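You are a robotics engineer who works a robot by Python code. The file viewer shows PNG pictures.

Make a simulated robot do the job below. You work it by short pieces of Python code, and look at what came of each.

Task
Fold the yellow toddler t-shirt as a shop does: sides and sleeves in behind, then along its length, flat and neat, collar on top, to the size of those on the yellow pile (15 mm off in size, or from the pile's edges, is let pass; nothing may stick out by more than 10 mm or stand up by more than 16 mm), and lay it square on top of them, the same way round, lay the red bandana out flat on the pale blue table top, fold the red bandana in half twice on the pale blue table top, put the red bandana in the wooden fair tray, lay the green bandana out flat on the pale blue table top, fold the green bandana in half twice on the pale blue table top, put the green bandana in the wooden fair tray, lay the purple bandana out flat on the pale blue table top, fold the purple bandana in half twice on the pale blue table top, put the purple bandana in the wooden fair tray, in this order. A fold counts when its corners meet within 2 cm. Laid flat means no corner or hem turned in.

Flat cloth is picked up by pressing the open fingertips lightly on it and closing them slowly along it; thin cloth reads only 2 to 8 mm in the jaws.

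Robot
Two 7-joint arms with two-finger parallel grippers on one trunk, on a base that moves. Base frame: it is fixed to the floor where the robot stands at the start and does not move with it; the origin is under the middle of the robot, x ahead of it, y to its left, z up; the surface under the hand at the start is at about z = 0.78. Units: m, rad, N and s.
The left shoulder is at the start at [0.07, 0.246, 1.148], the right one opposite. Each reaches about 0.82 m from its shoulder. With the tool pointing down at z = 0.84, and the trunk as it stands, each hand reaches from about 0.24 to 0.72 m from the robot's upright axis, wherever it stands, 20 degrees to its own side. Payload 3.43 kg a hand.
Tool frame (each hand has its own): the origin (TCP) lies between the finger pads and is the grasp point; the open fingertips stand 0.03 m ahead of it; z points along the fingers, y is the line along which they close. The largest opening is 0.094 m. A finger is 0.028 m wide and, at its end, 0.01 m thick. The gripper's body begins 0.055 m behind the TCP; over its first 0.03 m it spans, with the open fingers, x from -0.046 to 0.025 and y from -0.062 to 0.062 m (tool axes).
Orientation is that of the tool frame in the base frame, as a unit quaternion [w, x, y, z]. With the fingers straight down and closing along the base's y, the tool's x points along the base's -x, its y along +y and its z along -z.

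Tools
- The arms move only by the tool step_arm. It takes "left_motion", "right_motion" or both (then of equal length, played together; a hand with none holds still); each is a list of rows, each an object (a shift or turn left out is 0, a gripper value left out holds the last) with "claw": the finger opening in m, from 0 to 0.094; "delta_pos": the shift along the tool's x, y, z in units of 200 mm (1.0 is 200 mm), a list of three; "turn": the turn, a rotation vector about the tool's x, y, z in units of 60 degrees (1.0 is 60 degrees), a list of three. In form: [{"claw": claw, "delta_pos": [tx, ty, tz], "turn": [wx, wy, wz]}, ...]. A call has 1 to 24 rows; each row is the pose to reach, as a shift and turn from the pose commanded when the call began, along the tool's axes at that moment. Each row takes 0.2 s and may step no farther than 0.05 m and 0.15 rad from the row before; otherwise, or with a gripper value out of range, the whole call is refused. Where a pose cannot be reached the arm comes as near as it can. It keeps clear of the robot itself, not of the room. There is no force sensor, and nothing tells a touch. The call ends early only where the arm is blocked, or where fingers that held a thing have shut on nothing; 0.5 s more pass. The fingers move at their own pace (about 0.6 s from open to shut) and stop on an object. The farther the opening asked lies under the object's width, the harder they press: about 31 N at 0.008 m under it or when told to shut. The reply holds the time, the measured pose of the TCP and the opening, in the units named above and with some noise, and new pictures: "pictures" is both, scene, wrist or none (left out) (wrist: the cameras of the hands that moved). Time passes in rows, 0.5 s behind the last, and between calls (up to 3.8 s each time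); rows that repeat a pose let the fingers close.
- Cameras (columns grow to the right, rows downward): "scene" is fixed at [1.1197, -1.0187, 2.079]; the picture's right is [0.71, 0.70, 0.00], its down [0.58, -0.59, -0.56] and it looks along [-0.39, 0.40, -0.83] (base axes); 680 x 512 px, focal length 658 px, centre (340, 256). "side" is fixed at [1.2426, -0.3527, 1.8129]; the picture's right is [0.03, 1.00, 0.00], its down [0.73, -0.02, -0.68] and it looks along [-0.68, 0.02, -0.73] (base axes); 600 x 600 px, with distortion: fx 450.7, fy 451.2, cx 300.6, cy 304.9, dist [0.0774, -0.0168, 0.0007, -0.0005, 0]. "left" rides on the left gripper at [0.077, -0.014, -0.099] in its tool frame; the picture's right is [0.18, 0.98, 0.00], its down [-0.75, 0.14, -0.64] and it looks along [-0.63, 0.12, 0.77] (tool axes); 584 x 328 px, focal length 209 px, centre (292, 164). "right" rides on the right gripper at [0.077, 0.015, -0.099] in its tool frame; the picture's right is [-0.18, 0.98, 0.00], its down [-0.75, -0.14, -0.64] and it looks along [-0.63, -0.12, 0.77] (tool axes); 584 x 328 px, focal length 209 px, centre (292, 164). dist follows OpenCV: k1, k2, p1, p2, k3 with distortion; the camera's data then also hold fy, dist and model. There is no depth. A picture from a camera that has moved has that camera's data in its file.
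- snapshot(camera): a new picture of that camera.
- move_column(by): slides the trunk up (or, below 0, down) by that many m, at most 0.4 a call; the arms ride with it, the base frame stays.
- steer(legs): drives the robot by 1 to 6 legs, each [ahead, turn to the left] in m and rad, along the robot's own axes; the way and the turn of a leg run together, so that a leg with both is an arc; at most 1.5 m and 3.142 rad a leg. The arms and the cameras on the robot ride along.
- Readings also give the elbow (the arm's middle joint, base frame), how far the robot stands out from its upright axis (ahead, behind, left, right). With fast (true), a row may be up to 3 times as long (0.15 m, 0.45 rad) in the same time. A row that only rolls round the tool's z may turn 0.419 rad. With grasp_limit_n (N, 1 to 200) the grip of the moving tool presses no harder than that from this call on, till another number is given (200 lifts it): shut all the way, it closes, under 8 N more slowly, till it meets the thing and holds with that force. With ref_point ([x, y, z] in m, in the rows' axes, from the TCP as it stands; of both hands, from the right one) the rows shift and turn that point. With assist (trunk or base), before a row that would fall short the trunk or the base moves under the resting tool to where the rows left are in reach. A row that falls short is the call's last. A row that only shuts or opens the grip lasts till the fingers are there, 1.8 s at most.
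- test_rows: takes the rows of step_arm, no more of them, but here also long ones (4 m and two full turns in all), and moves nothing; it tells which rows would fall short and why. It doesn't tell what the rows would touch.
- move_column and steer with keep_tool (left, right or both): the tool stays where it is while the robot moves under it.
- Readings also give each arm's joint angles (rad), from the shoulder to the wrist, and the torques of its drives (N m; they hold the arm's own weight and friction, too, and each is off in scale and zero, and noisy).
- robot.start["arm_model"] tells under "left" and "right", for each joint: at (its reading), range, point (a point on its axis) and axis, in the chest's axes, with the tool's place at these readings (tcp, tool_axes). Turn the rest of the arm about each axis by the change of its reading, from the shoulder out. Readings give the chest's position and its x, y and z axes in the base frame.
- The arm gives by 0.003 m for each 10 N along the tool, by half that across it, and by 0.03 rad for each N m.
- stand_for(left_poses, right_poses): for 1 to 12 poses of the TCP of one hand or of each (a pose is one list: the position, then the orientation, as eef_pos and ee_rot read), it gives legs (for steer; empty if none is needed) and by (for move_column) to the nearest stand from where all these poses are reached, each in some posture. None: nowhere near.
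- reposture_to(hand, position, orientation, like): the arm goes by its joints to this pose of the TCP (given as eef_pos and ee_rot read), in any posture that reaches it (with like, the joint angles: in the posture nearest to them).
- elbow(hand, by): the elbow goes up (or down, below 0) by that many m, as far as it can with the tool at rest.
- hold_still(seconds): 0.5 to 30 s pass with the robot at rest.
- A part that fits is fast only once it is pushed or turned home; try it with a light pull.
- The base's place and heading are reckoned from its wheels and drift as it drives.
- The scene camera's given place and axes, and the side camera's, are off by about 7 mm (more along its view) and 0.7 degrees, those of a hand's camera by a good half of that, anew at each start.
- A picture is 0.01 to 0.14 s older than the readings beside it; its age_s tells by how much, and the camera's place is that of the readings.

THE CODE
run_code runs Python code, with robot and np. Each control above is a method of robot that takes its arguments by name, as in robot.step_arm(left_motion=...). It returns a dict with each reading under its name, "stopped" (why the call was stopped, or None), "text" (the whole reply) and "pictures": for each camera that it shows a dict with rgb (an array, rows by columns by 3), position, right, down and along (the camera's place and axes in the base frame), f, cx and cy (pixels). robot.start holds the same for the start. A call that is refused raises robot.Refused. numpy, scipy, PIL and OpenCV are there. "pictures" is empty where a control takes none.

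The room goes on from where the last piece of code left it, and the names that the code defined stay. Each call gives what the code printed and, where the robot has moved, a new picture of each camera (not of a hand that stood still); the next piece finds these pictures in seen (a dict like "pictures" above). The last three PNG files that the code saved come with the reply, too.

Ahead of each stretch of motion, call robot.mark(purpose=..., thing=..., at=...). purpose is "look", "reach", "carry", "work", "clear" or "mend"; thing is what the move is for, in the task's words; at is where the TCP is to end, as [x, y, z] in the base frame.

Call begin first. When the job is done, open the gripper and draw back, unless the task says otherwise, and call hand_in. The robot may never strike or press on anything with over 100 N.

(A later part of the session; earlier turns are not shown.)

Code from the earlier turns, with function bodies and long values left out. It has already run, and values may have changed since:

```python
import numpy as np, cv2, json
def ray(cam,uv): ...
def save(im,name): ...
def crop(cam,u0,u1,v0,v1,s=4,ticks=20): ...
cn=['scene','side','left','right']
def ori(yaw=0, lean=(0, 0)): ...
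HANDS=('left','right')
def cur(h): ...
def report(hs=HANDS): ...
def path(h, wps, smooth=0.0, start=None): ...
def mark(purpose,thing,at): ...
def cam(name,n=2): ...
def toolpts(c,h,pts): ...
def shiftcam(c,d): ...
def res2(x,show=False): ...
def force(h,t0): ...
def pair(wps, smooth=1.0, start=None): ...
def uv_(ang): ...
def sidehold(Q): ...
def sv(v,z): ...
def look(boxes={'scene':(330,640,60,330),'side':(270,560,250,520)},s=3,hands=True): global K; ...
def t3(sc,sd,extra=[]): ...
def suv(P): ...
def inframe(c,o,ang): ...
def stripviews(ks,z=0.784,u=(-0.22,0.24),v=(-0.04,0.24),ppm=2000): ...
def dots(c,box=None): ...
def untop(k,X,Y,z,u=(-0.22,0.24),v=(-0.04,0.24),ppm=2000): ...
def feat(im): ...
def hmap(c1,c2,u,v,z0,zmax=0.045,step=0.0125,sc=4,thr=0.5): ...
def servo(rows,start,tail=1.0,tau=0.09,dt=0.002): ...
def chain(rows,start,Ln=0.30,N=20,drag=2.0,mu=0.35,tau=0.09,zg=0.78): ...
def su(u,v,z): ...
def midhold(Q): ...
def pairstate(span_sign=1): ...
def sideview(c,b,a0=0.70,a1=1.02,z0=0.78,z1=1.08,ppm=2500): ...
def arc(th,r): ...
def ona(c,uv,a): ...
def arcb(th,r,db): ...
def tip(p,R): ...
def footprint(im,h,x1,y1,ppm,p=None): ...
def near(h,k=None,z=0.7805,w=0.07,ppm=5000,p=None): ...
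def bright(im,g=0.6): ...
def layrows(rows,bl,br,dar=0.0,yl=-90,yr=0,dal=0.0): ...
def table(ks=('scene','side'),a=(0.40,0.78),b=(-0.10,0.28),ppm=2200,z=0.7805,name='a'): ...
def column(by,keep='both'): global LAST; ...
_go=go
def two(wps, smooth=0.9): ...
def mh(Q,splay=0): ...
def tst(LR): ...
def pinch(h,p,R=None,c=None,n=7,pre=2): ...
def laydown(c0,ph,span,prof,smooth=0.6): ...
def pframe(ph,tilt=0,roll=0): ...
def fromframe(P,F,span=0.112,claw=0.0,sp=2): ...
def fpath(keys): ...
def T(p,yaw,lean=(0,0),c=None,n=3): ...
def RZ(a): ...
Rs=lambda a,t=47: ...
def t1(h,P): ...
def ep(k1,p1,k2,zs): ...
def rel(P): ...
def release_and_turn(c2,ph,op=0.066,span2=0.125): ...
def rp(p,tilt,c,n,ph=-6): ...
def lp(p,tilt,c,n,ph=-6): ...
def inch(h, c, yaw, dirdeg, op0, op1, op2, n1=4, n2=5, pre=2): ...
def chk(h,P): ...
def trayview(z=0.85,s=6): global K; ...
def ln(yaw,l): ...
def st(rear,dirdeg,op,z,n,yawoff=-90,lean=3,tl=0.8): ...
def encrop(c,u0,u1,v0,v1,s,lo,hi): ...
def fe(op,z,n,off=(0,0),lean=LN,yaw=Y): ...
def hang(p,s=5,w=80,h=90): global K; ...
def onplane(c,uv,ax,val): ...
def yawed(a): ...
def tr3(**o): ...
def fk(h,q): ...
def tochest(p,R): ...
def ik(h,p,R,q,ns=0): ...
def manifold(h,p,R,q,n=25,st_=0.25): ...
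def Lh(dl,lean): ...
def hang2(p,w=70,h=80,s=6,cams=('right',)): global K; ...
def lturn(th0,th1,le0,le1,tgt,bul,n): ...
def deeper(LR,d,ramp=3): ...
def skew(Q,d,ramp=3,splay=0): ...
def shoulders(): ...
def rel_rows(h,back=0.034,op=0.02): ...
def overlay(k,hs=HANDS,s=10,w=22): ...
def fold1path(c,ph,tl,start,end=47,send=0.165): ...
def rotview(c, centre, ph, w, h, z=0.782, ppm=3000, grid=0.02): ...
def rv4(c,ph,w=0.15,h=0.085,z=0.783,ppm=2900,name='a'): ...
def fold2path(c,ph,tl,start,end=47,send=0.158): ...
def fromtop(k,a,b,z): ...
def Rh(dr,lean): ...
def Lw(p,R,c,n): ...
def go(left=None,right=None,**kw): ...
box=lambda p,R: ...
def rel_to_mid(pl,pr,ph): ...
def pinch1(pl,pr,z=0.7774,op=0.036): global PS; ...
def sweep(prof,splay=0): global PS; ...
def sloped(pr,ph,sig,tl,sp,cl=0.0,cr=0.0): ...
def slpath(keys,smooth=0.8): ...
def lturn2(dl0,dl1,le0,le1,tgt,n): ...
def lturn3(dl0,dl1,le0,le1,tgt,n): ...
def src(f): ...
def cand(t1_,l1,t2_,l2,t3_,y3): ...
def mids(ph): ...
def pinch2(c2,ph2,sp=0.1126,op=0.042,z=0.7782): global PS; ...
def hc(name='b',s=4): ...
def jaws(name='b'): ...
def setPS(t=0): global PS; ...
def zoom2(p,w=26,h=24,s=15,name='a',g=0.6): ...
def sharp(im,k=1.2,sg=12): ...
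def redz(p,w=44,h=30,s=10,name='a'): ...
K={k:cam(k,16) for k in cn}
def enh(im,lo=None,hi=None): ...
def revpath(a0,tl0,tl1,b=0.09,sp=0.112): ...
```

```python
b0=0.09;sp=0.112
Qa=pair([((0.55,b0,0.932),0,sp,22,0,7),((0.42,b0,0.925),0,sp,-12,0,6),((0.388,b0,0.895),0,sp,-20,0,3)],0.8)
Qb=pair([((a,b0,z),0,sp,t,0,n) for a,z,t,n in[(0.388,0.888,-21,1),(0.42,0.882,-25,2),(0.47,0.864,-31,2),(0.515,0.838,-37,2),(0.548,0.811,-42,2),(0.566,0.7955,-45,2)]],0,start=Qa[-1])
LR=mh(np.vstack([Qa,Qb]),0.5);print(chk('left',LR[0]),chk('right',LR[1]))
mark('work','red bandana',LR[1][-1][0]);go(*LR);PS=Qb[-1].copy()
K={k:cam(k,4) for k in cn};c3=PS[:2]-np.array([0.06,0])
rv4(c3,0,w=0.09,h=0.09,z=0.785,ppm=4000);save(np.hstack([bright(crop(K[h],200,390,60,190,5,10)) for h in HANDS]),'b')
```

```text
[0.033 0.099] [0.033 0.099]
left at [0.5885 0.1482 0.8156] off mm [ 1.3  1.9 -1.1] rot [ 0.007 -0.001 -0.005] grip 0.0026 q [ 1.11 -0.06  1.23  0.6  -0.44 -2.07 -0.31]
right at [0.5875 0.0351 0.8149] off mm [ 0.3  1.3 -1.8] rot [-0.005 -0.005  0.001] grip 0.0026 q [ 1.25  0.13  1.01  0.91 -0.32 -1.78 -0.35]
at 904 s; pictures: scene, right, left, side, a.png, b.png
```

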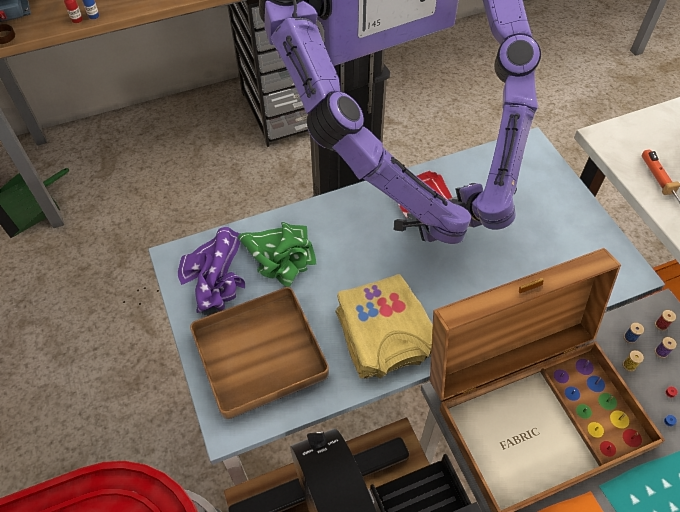

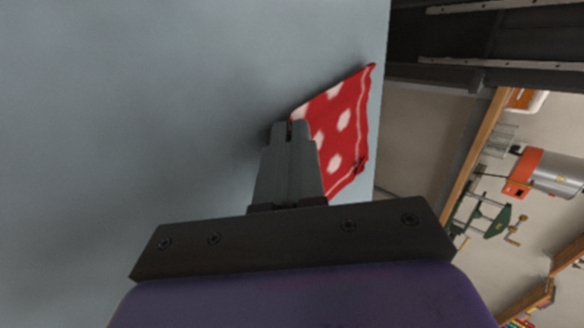

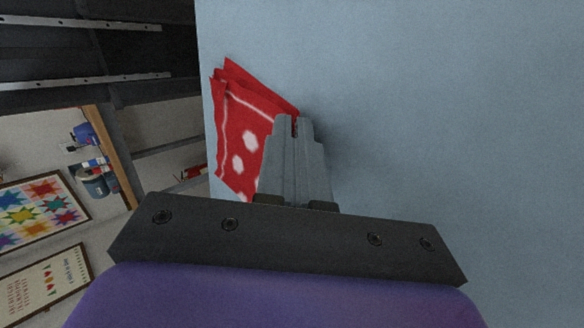

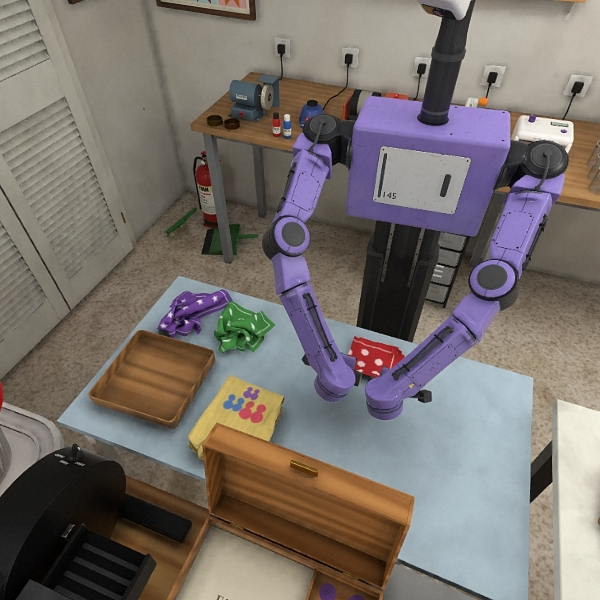

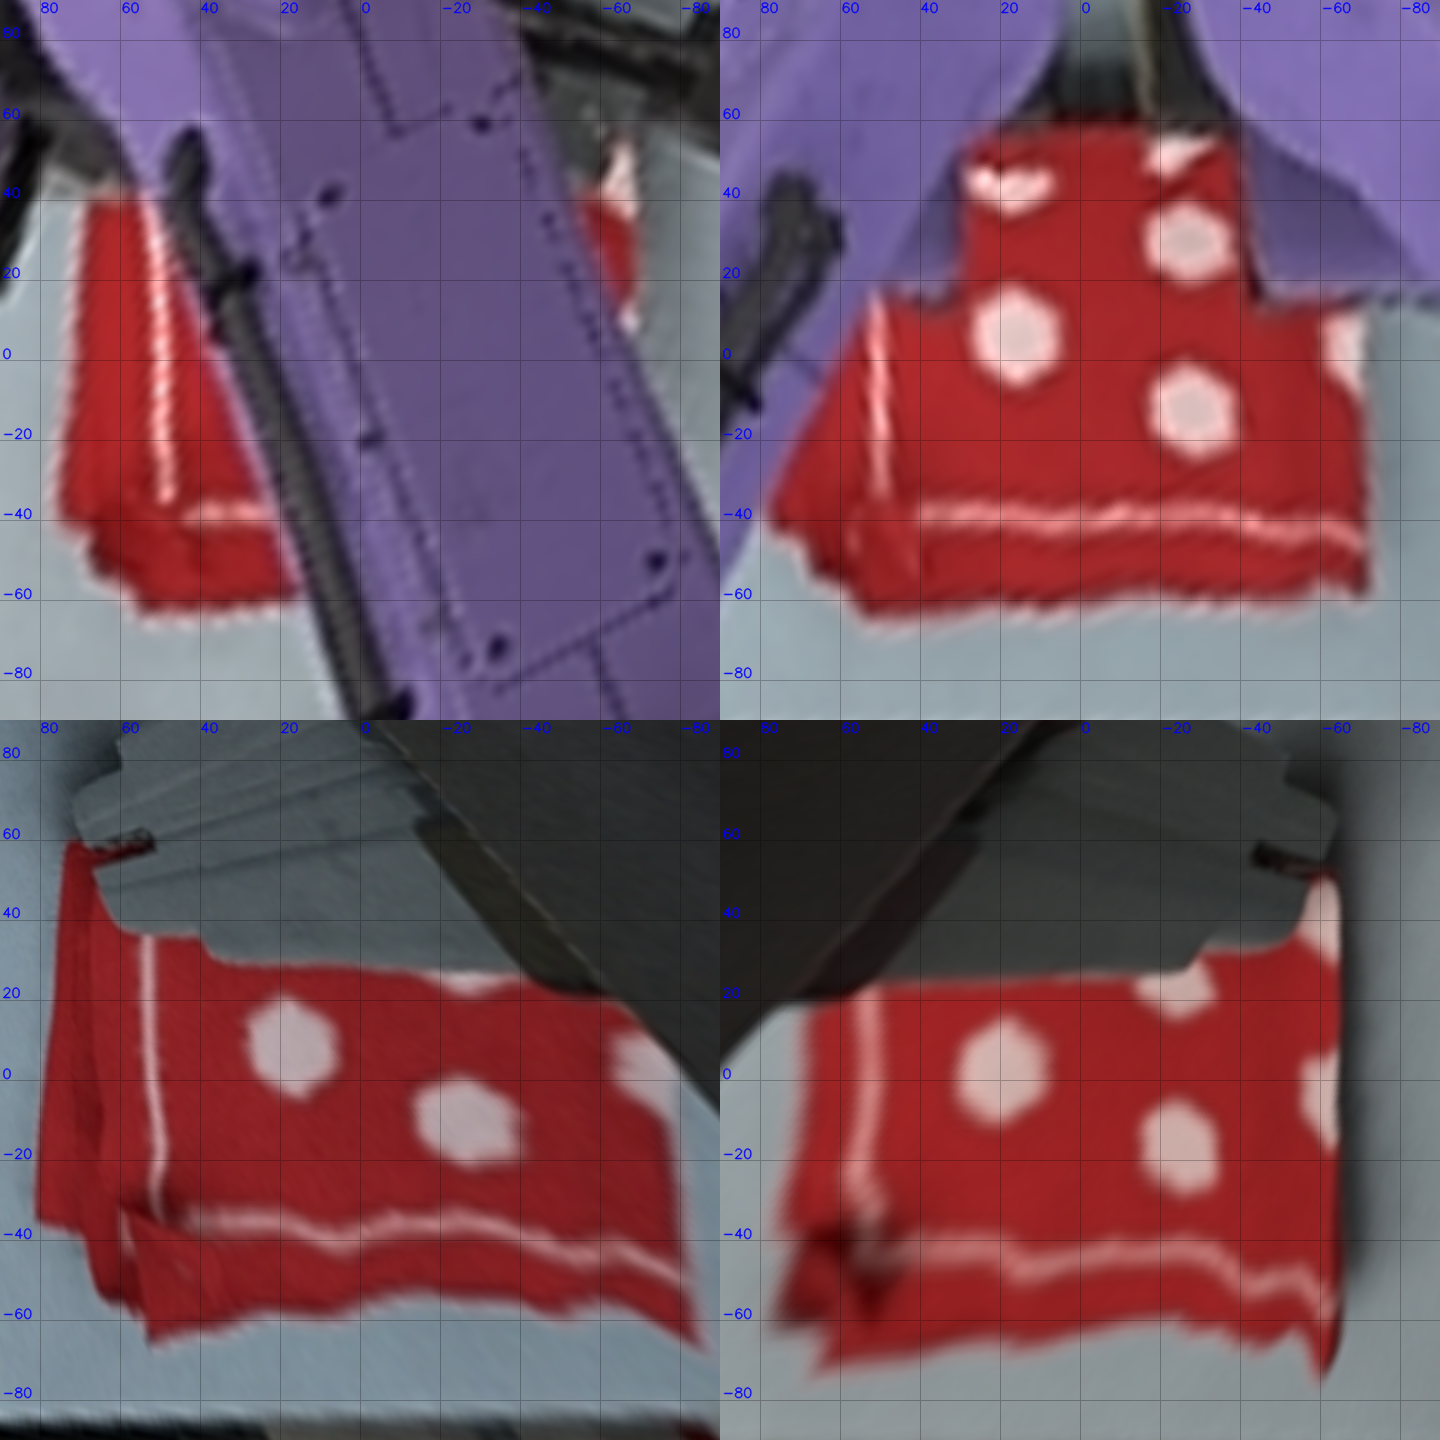

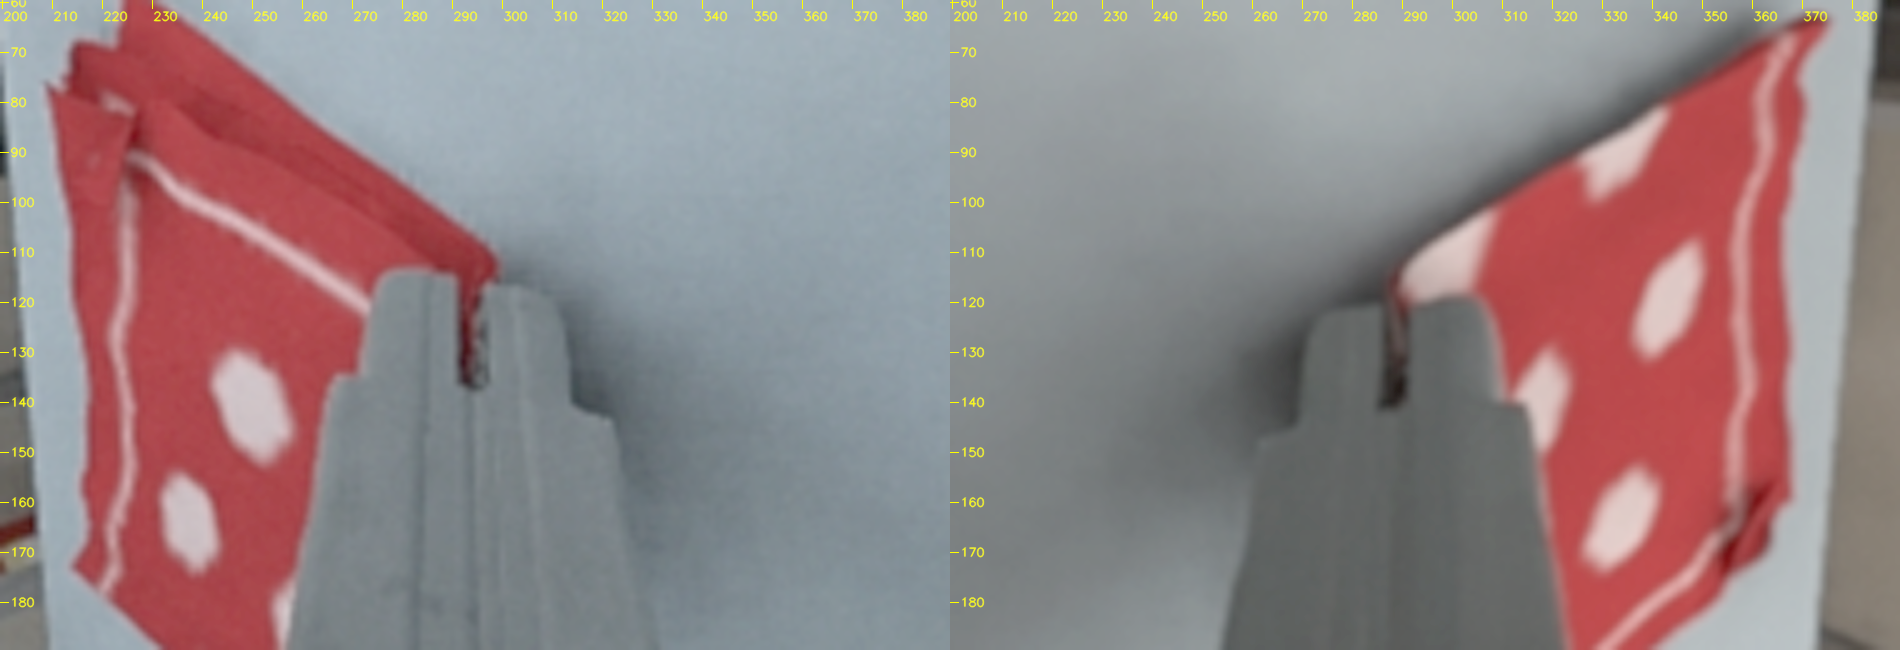

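```python
K={k:cam(k,12) for k in cn}
save(enh(crop(K['left'],200,270,48,118,16,10)),'b')
cc=(0.465,0.15)
ims=[rotview(K[k],cc,0,0.035,0.035,0.783,9000,0.01) for k in cn]
save(np.vstack([np.hstack([enh(i) for i in ims[:2]]),np.hstack([enh(i) for i in ims[2:]])]),'a')
```

```text
at 904 s; pictures: b.png, a.png
```

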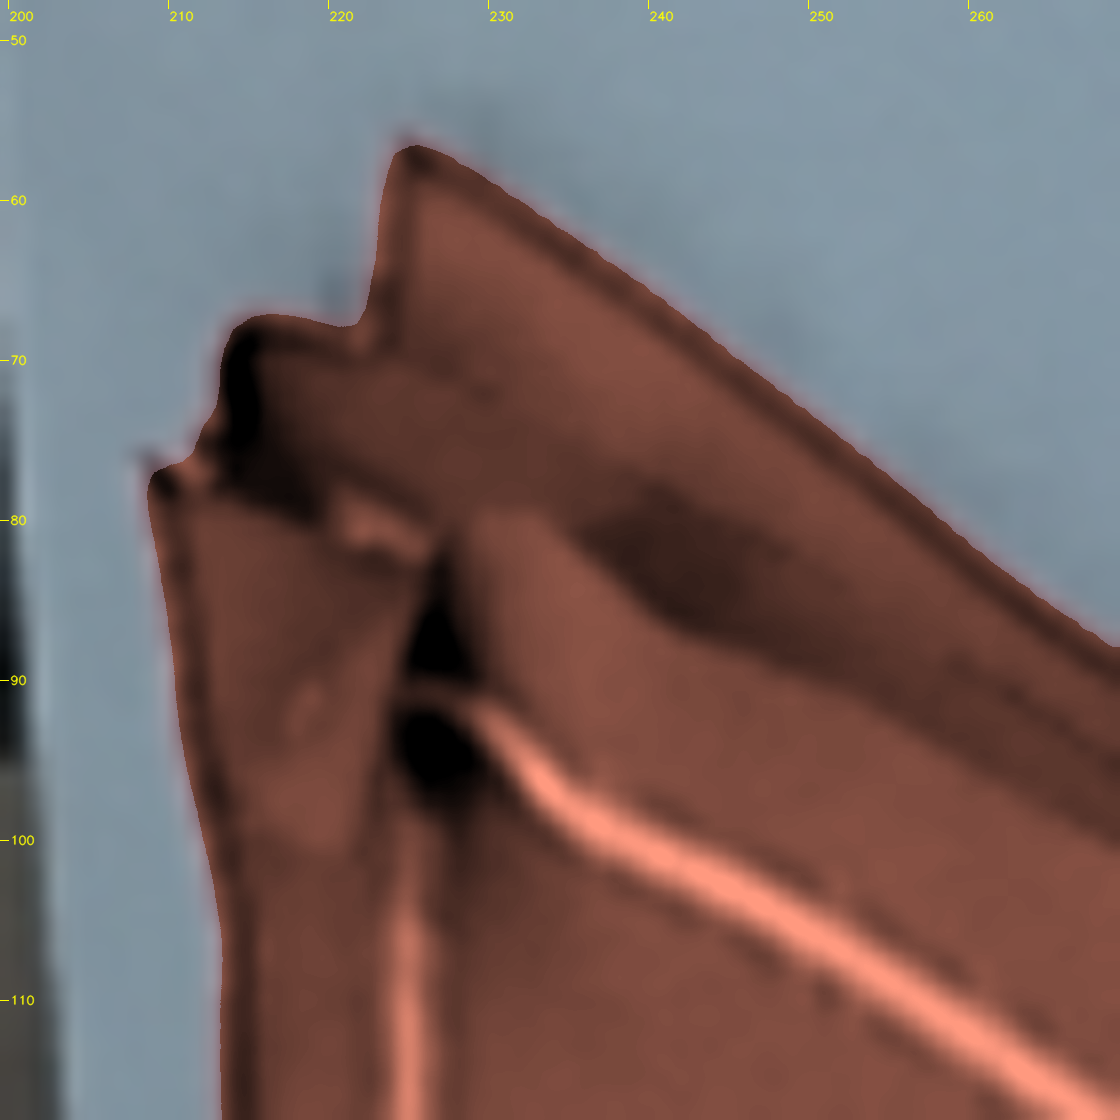

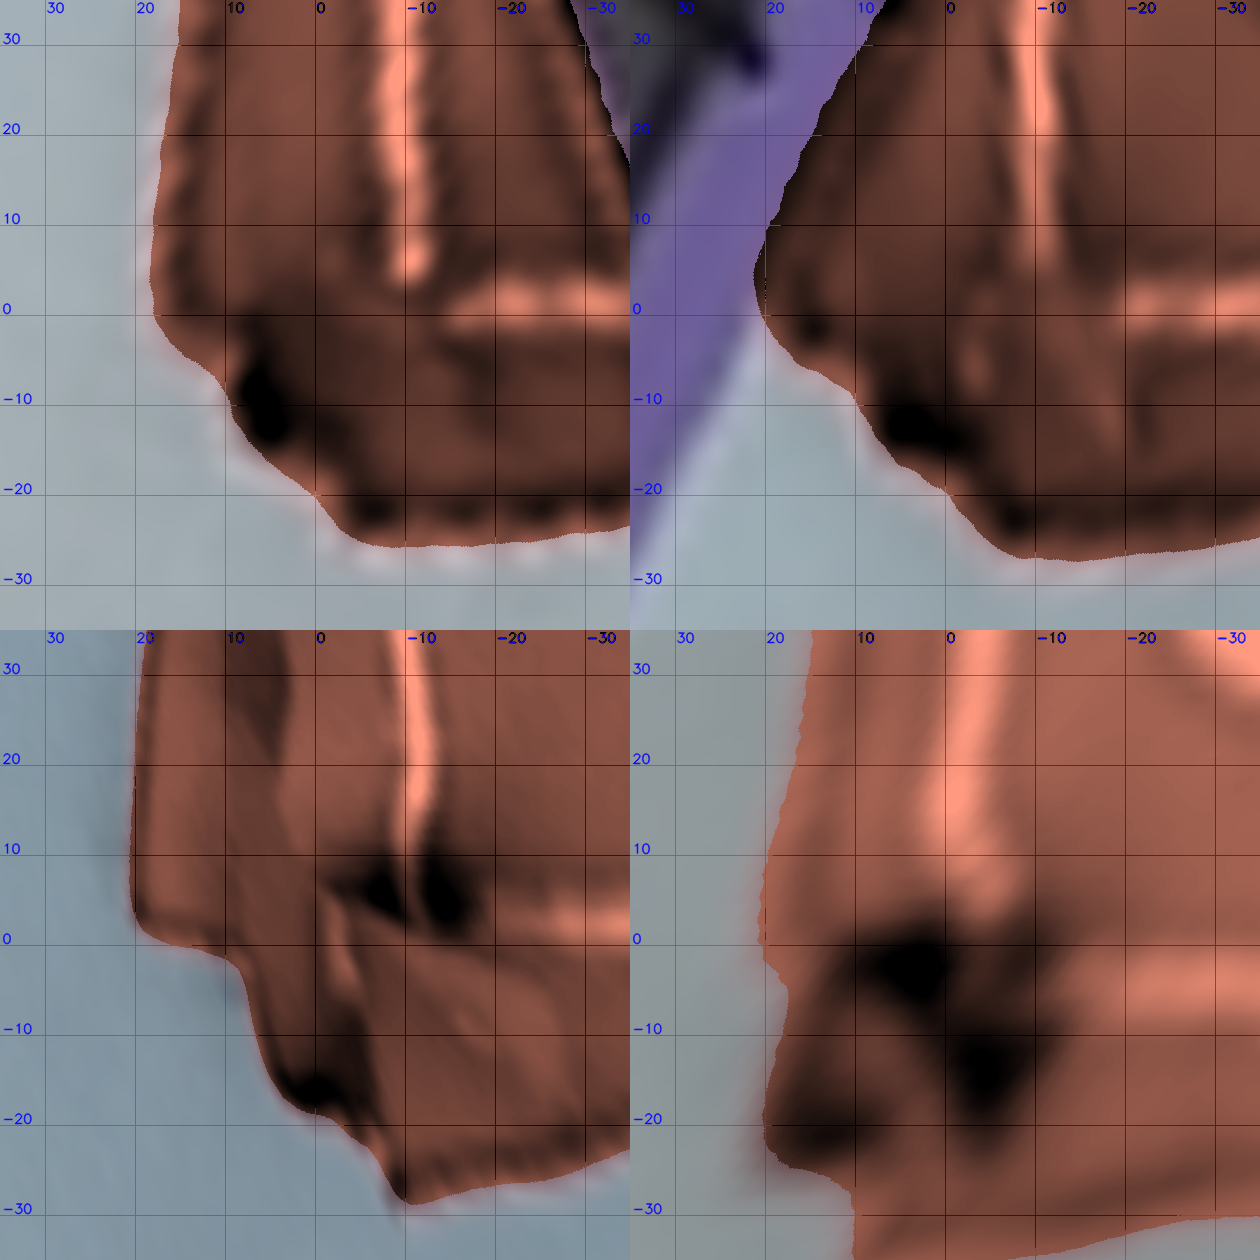

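```python
p,R,_=cur('right');tp=p+0.03*R[:,2]
Rpin=ori(90,(0,10))
pin=np.array([0.480,0.1625+0.0138-0.0015,0])
Rp=path('right',[(p+[0,0,0.0015],R,0.02,3),Lw(tp+[0.03,-0.002,0.009],ori(90,(-41,0)),0.02,3),T((0.575,0.015,0.85),90,(-24,2),0.015,4),T((0.485,0.04,0.855),90,(-4,8),0.0,5),T((0.478,0.15,0.83),90,(0,10),0.0,5),Lw(pin+[0,0,0.800],Rpin,0.0,3)],0.6)
print(chk('right',Rp),t1('right',Rp))
Lb=np.array(box(*cur('left')[:2]));print([round(float(np.min(np.linalg.norm(np.array(box(q[0],q[1]))[:,None]-Lb[None],axis=-1))),3) for q in Rp])
mark('mend','red bandana',Rp[-1][0]);go(None,Rp)
K={k:cam(k,6) for k in cn}
def corn(cc,ph=0,w=0.045,z=0.783,ppm=7500,e=True,name='a'):
    ims=[rotview(K[k],cc,ph,w,w,z,ppm,0.01) for k in cn]
    f=(lambda i:enh(i) if ((i[...,0].astype(int)-i[...,1])>25).sum()>500 else i) if e else (lambda i:i)
    save(np.vstack([np.hstack([f(i) for i in ims[:2]]),np.hstack([f(i) for i in ims[2:]])]),name)
corn(cc);save(np.hstack([bright(crop(K['left'],170,330,30,190,5,10)),bright(crop(K['right'],210,370,70,230,5,10))]),'b')
```

```text
[0.022 0.075] every row is in reach
[0.021, 0.022, 0.022, 0.022, 0.023, 0.024, 0.029, 0.034, 0.038, 0.042, 0.04, 0.036, 0.034, 0.041, 0.053, 0.05, 0.047, 0.045, 0.044, 0.044, 0.042, 0.041, 0.041]
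right at [0.4802 0.1709 0.8263] off mm [ 0.2  1.3 -3.2] rot [-0.005 -0.002  0.006] grip 0.0 q [ 1.47  0.02  0.92  1.76 -1.67 -0.93  0.65]
at 914 s; pictures: scene, right, side, a.png, b.png
```

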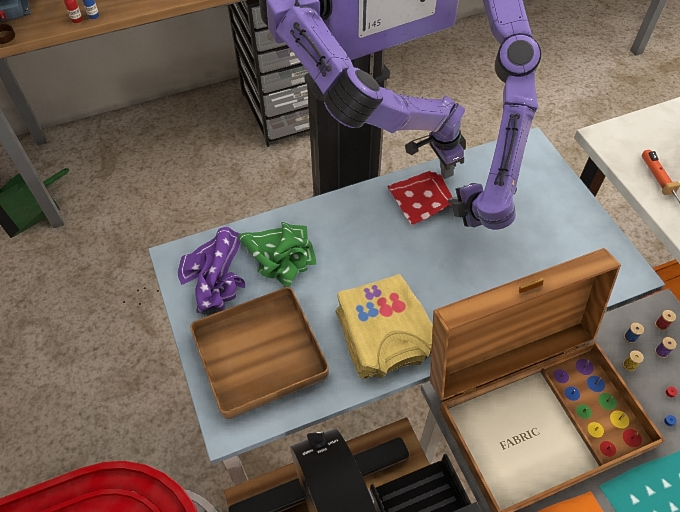

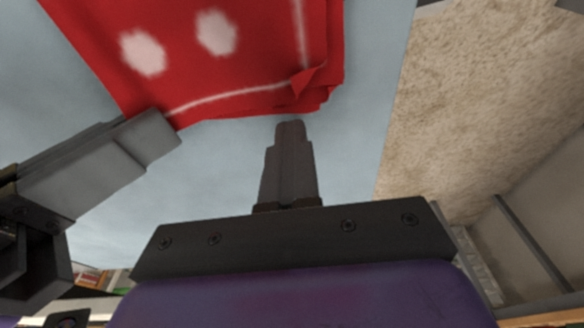

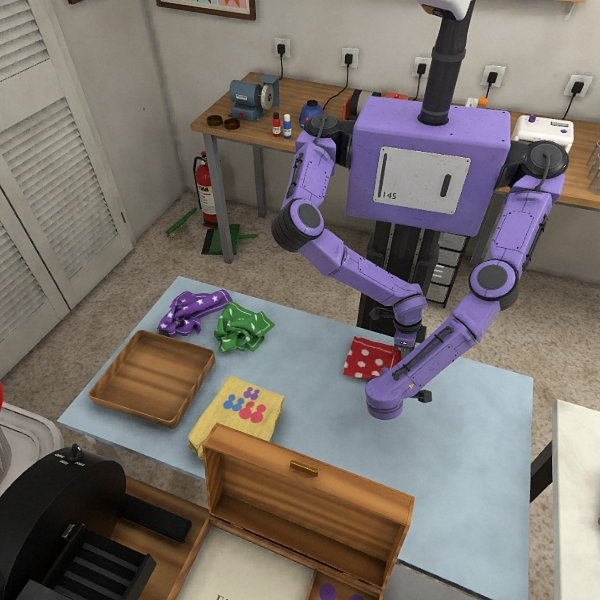

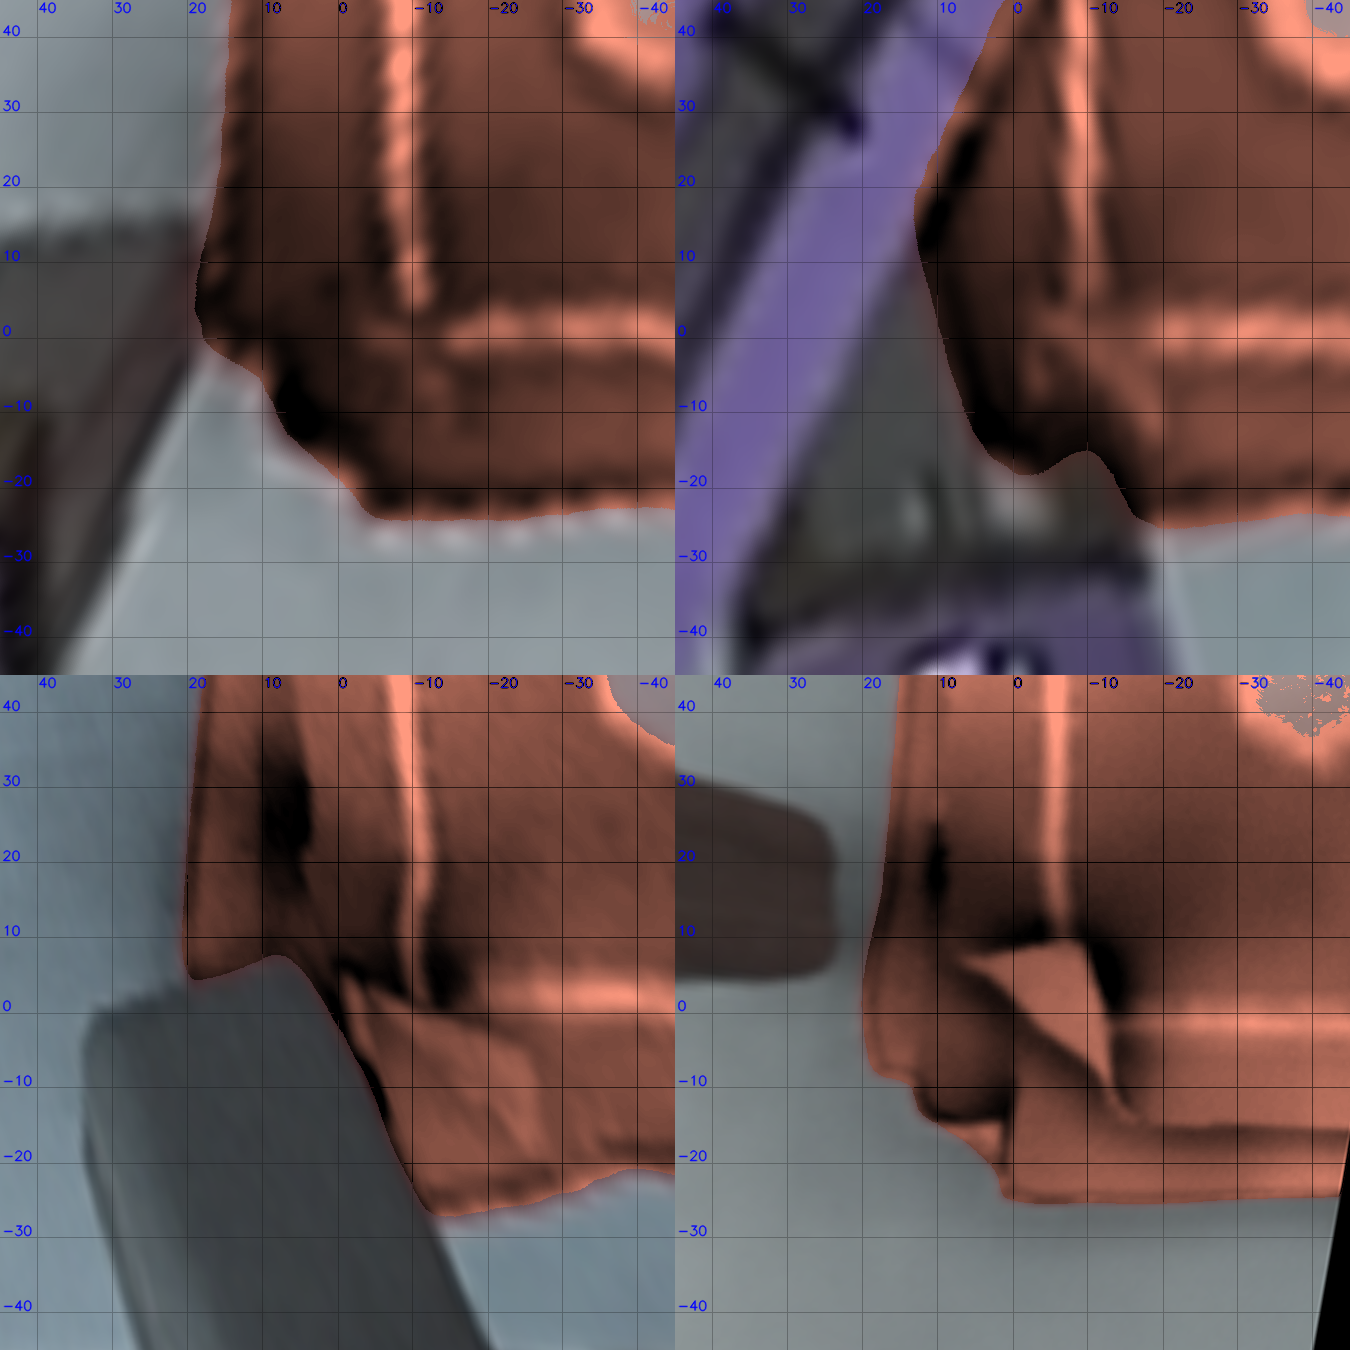

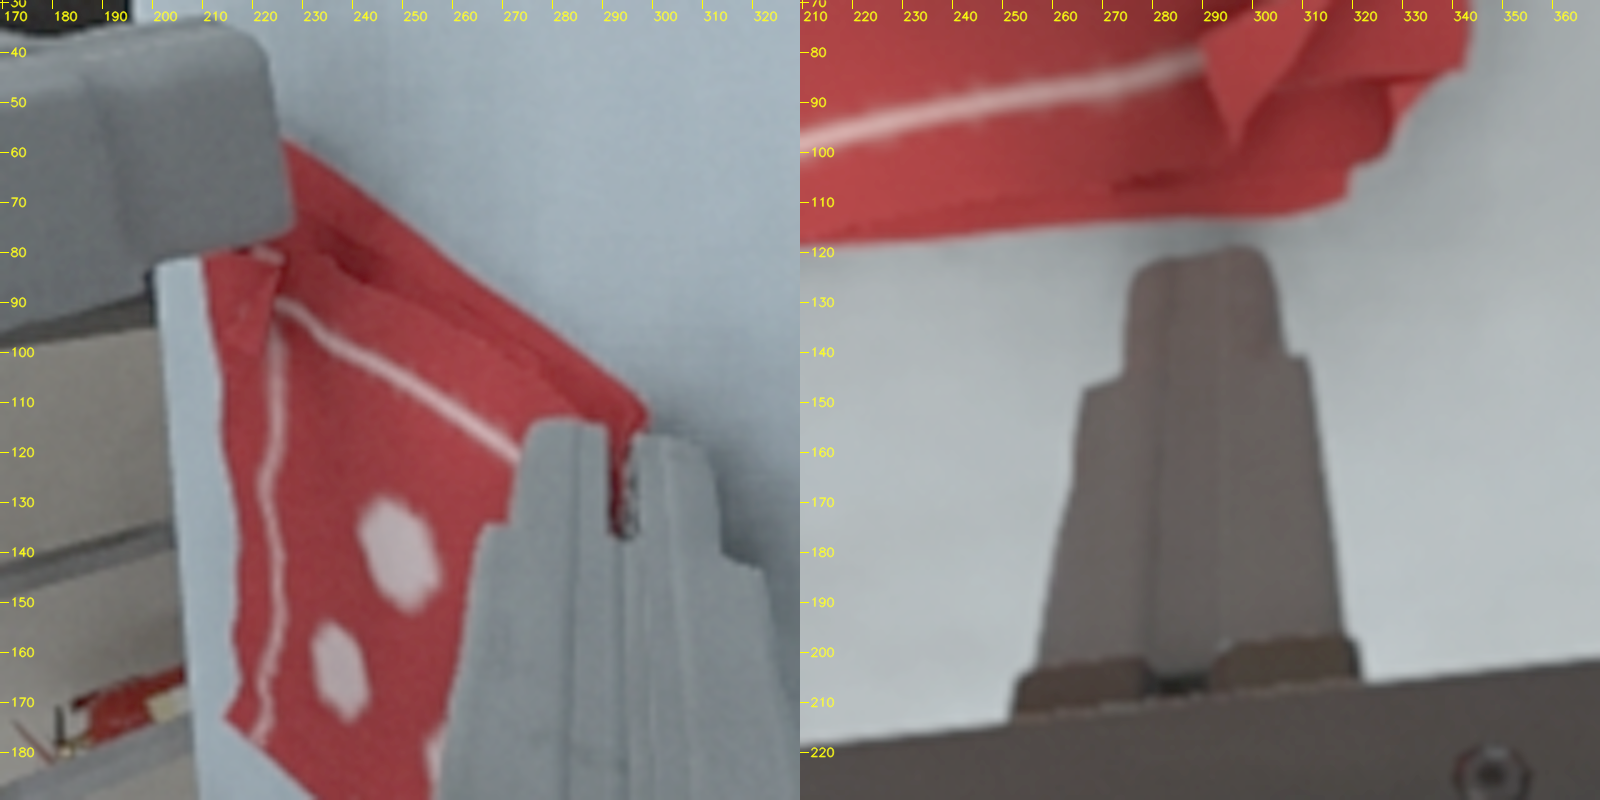

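```python
pin=np.array([0.4775,0.1735,0])
Rp=path('right',[Lw(pin+[0,0,0.788],Rpin,0.0,2),Lw(pin+[0,0,0.7812],Rpin,0.0,2)],0)
go(None,Rp)
pL,RL,_=cur('left')
_go([(pL,RL,0.0)]*2,None,grasp_limit_n=1.5)
Rp=path('right',[Lw(pin+[-0.012,-0.002,0.7812],Rpin,0.0,4)],0)
mark('mend','red bandana',Rp[-1][0]);go(None,Rp)
K={k:cam(k,6) for k in cn}
corn(cc);save(np.hstack([bright(crop(K['left'],170,330,30,190,5,10)),bright(crop(K['right'],150,350,20,180,5,10))]),'b');report()
```

```text
right at [0.4782 0.1694 0.8122] off mm [0.7 1.1 1.5] rot [-0.006 -0.004  0.006] grip 0.0 q [ 1.44  0.    0.89  1.72 -1.7  -0.91  0.65]
left at [0.5874 0.148  0.8158] off mm [ 0.2  1.7 -0.9] rot [ 0.007 -0.001 -0.005] grip 0.0032 q [ 1.11 -0.06  1.23  0.61 -0.44 -2.06 -0.31]
right at [0.4687 0.1678 0.8122] off mm [3.2 1.5 1.5] rot [-0.005 -0.009  0.005] grip 0.0 q [ 1.44  0.01  0.89  1.76 -1.74 -0.92  0.71]
left at [0.5876 0.1483 0.8154] off mm [ 0.4  2.  -1.3] rot [ 0.008  0.001 -0.006] grip 0.0035 q [ 1.12 -0.06  1.23  0.61 -0.44 -2.06 -0.3 ]
right at [0.4687 0.1678 0.8122] off mm [3.2 1.5 1.5] rot [-0.005 -0.009  0.005] grip 0.0 q [ 1.44  0.01  0.89  1.76 -1.74 -0.92  0.71]
at 918 s; pictures: scene, right, side, a.png, b.png
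```

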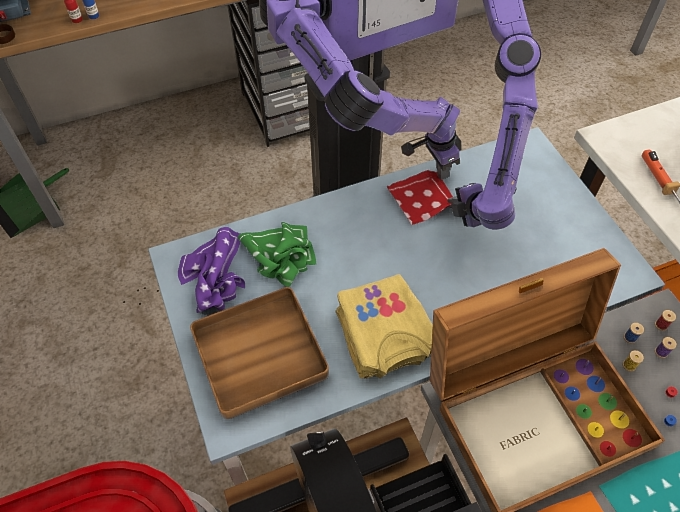

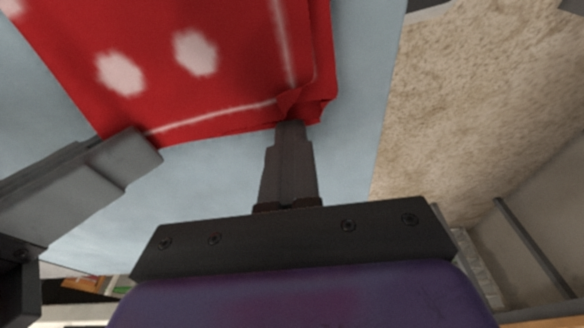

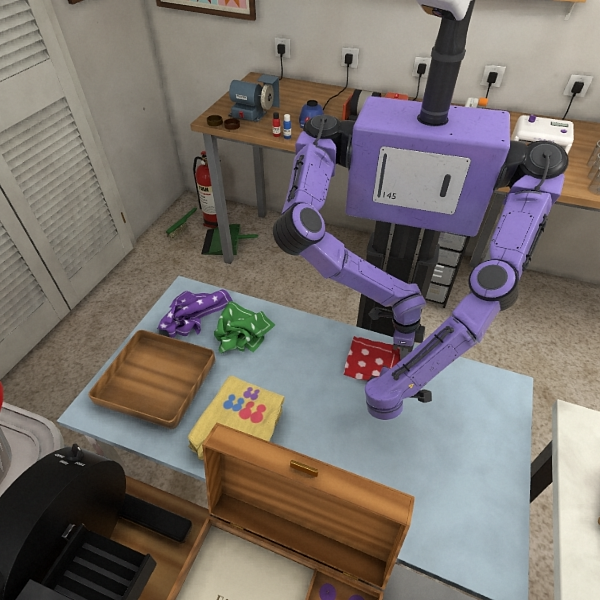

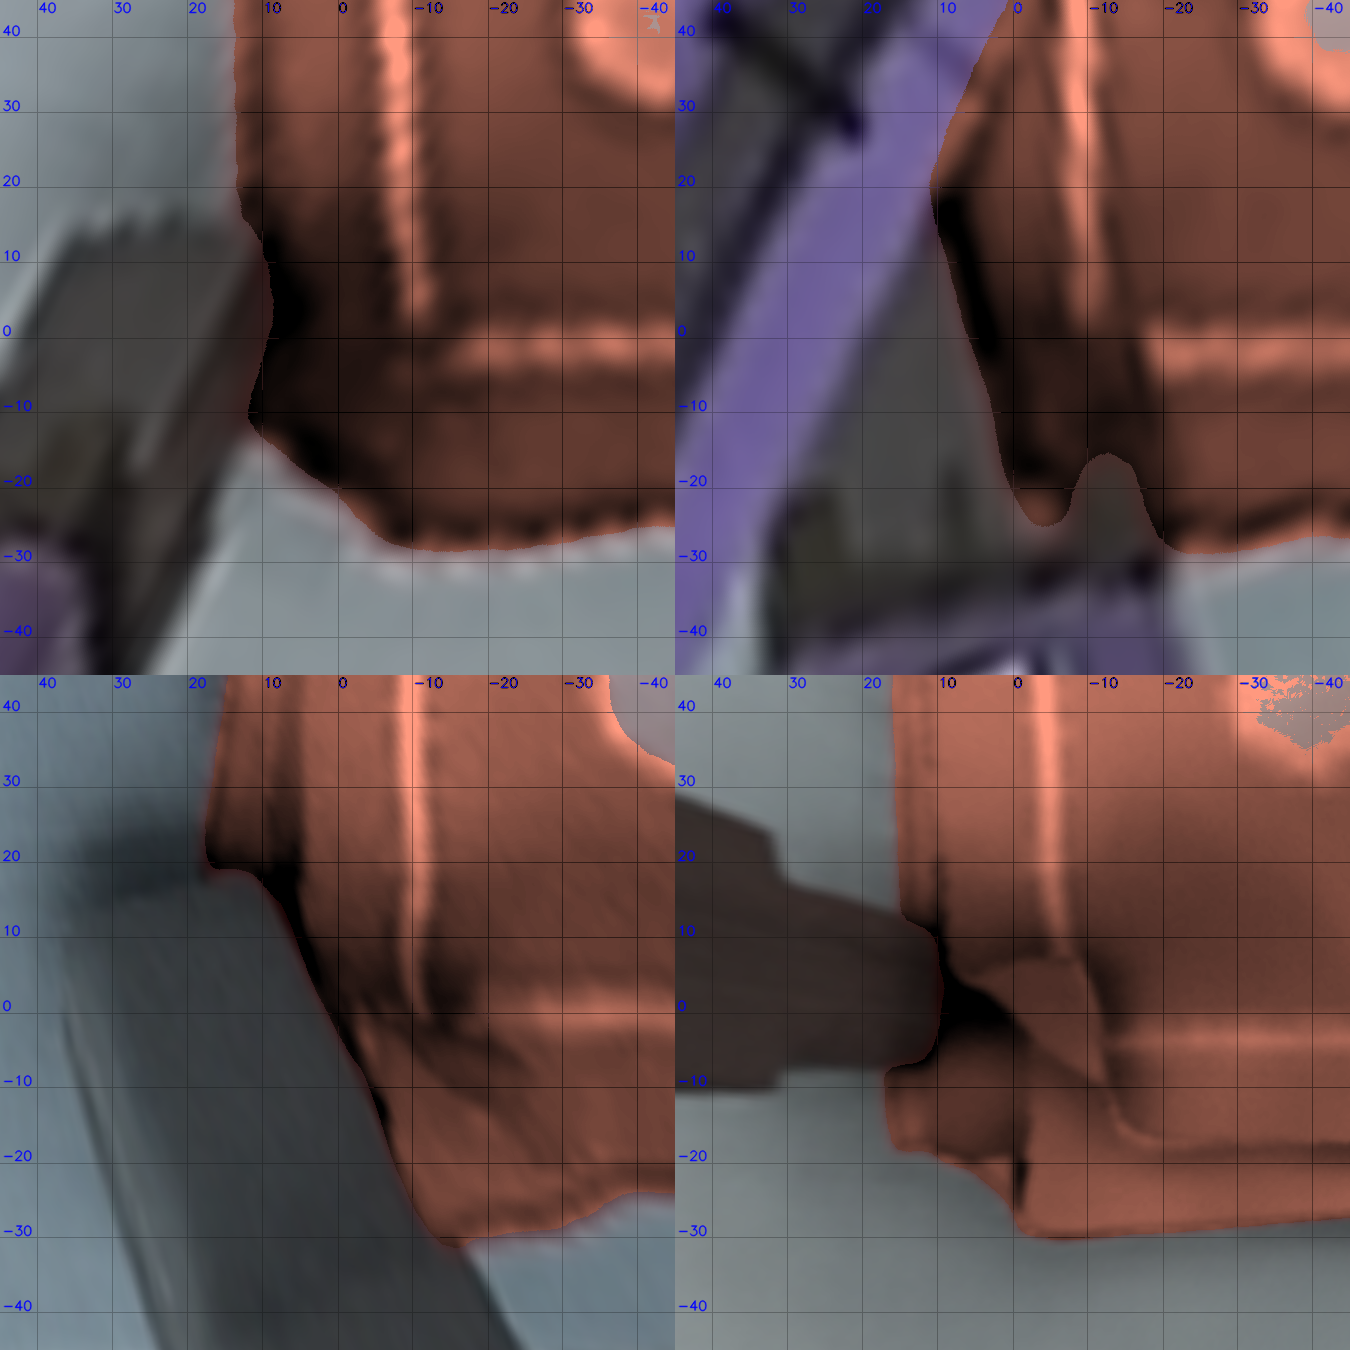

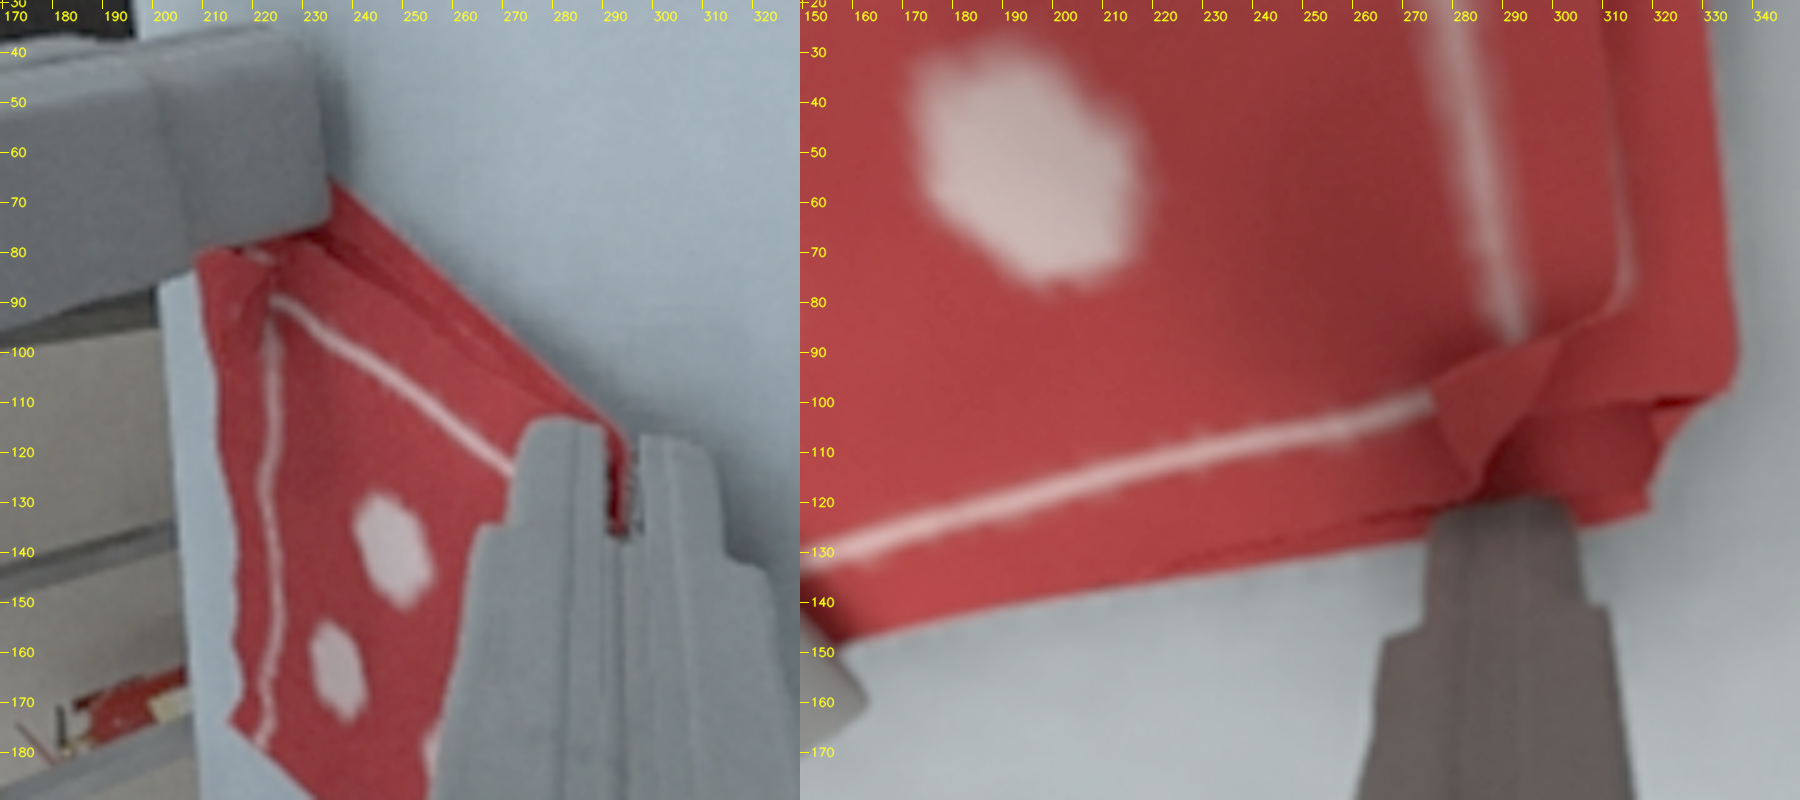

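```python
Rp=path('right',[Lw(pin+[-0.024,-0.005,0.7812],Rpin,0.0,4)],0)
mark('mend','red bandana',Rp[-1][0]);go(None,Rp)
K={k:cam(k,6) for k in cn}
corn(cc);save(np.hstack([bright(crop(K['left'],170,330,30,190,5,10)),bright(crop(K['right'],150,350,20,180,5,10))]),'b');report()
```

```text
right at [0.4575 0.1651 0.8123] off mm [4.  1.8 1.6] rot [-0.004 -0.012  0.003] grip 0.0 q [ 1.44  0.    0.88  1.79 -1.77 -0.93  0.76]
left at [0.5867 0.1485 0.8151] off mm [-0.5  2.3 -1.6] rot [ 0.009  0.003 -0.008] grip 0.0035 q [ 1.12 -0.06  1.23  0.61 -0.44 -2.07 -0.3 ]
right at [0.4575 0.1651 0.8123] off mm [4.  1.8 1.6] rot [-0.004 -0.012  0.003] grip 0.0 q [ 1.44  0.    0.88  1.79 -1.77 -0.93  0.76]
at 919 s; pictures: scene, right, side, a.png, b.png
```

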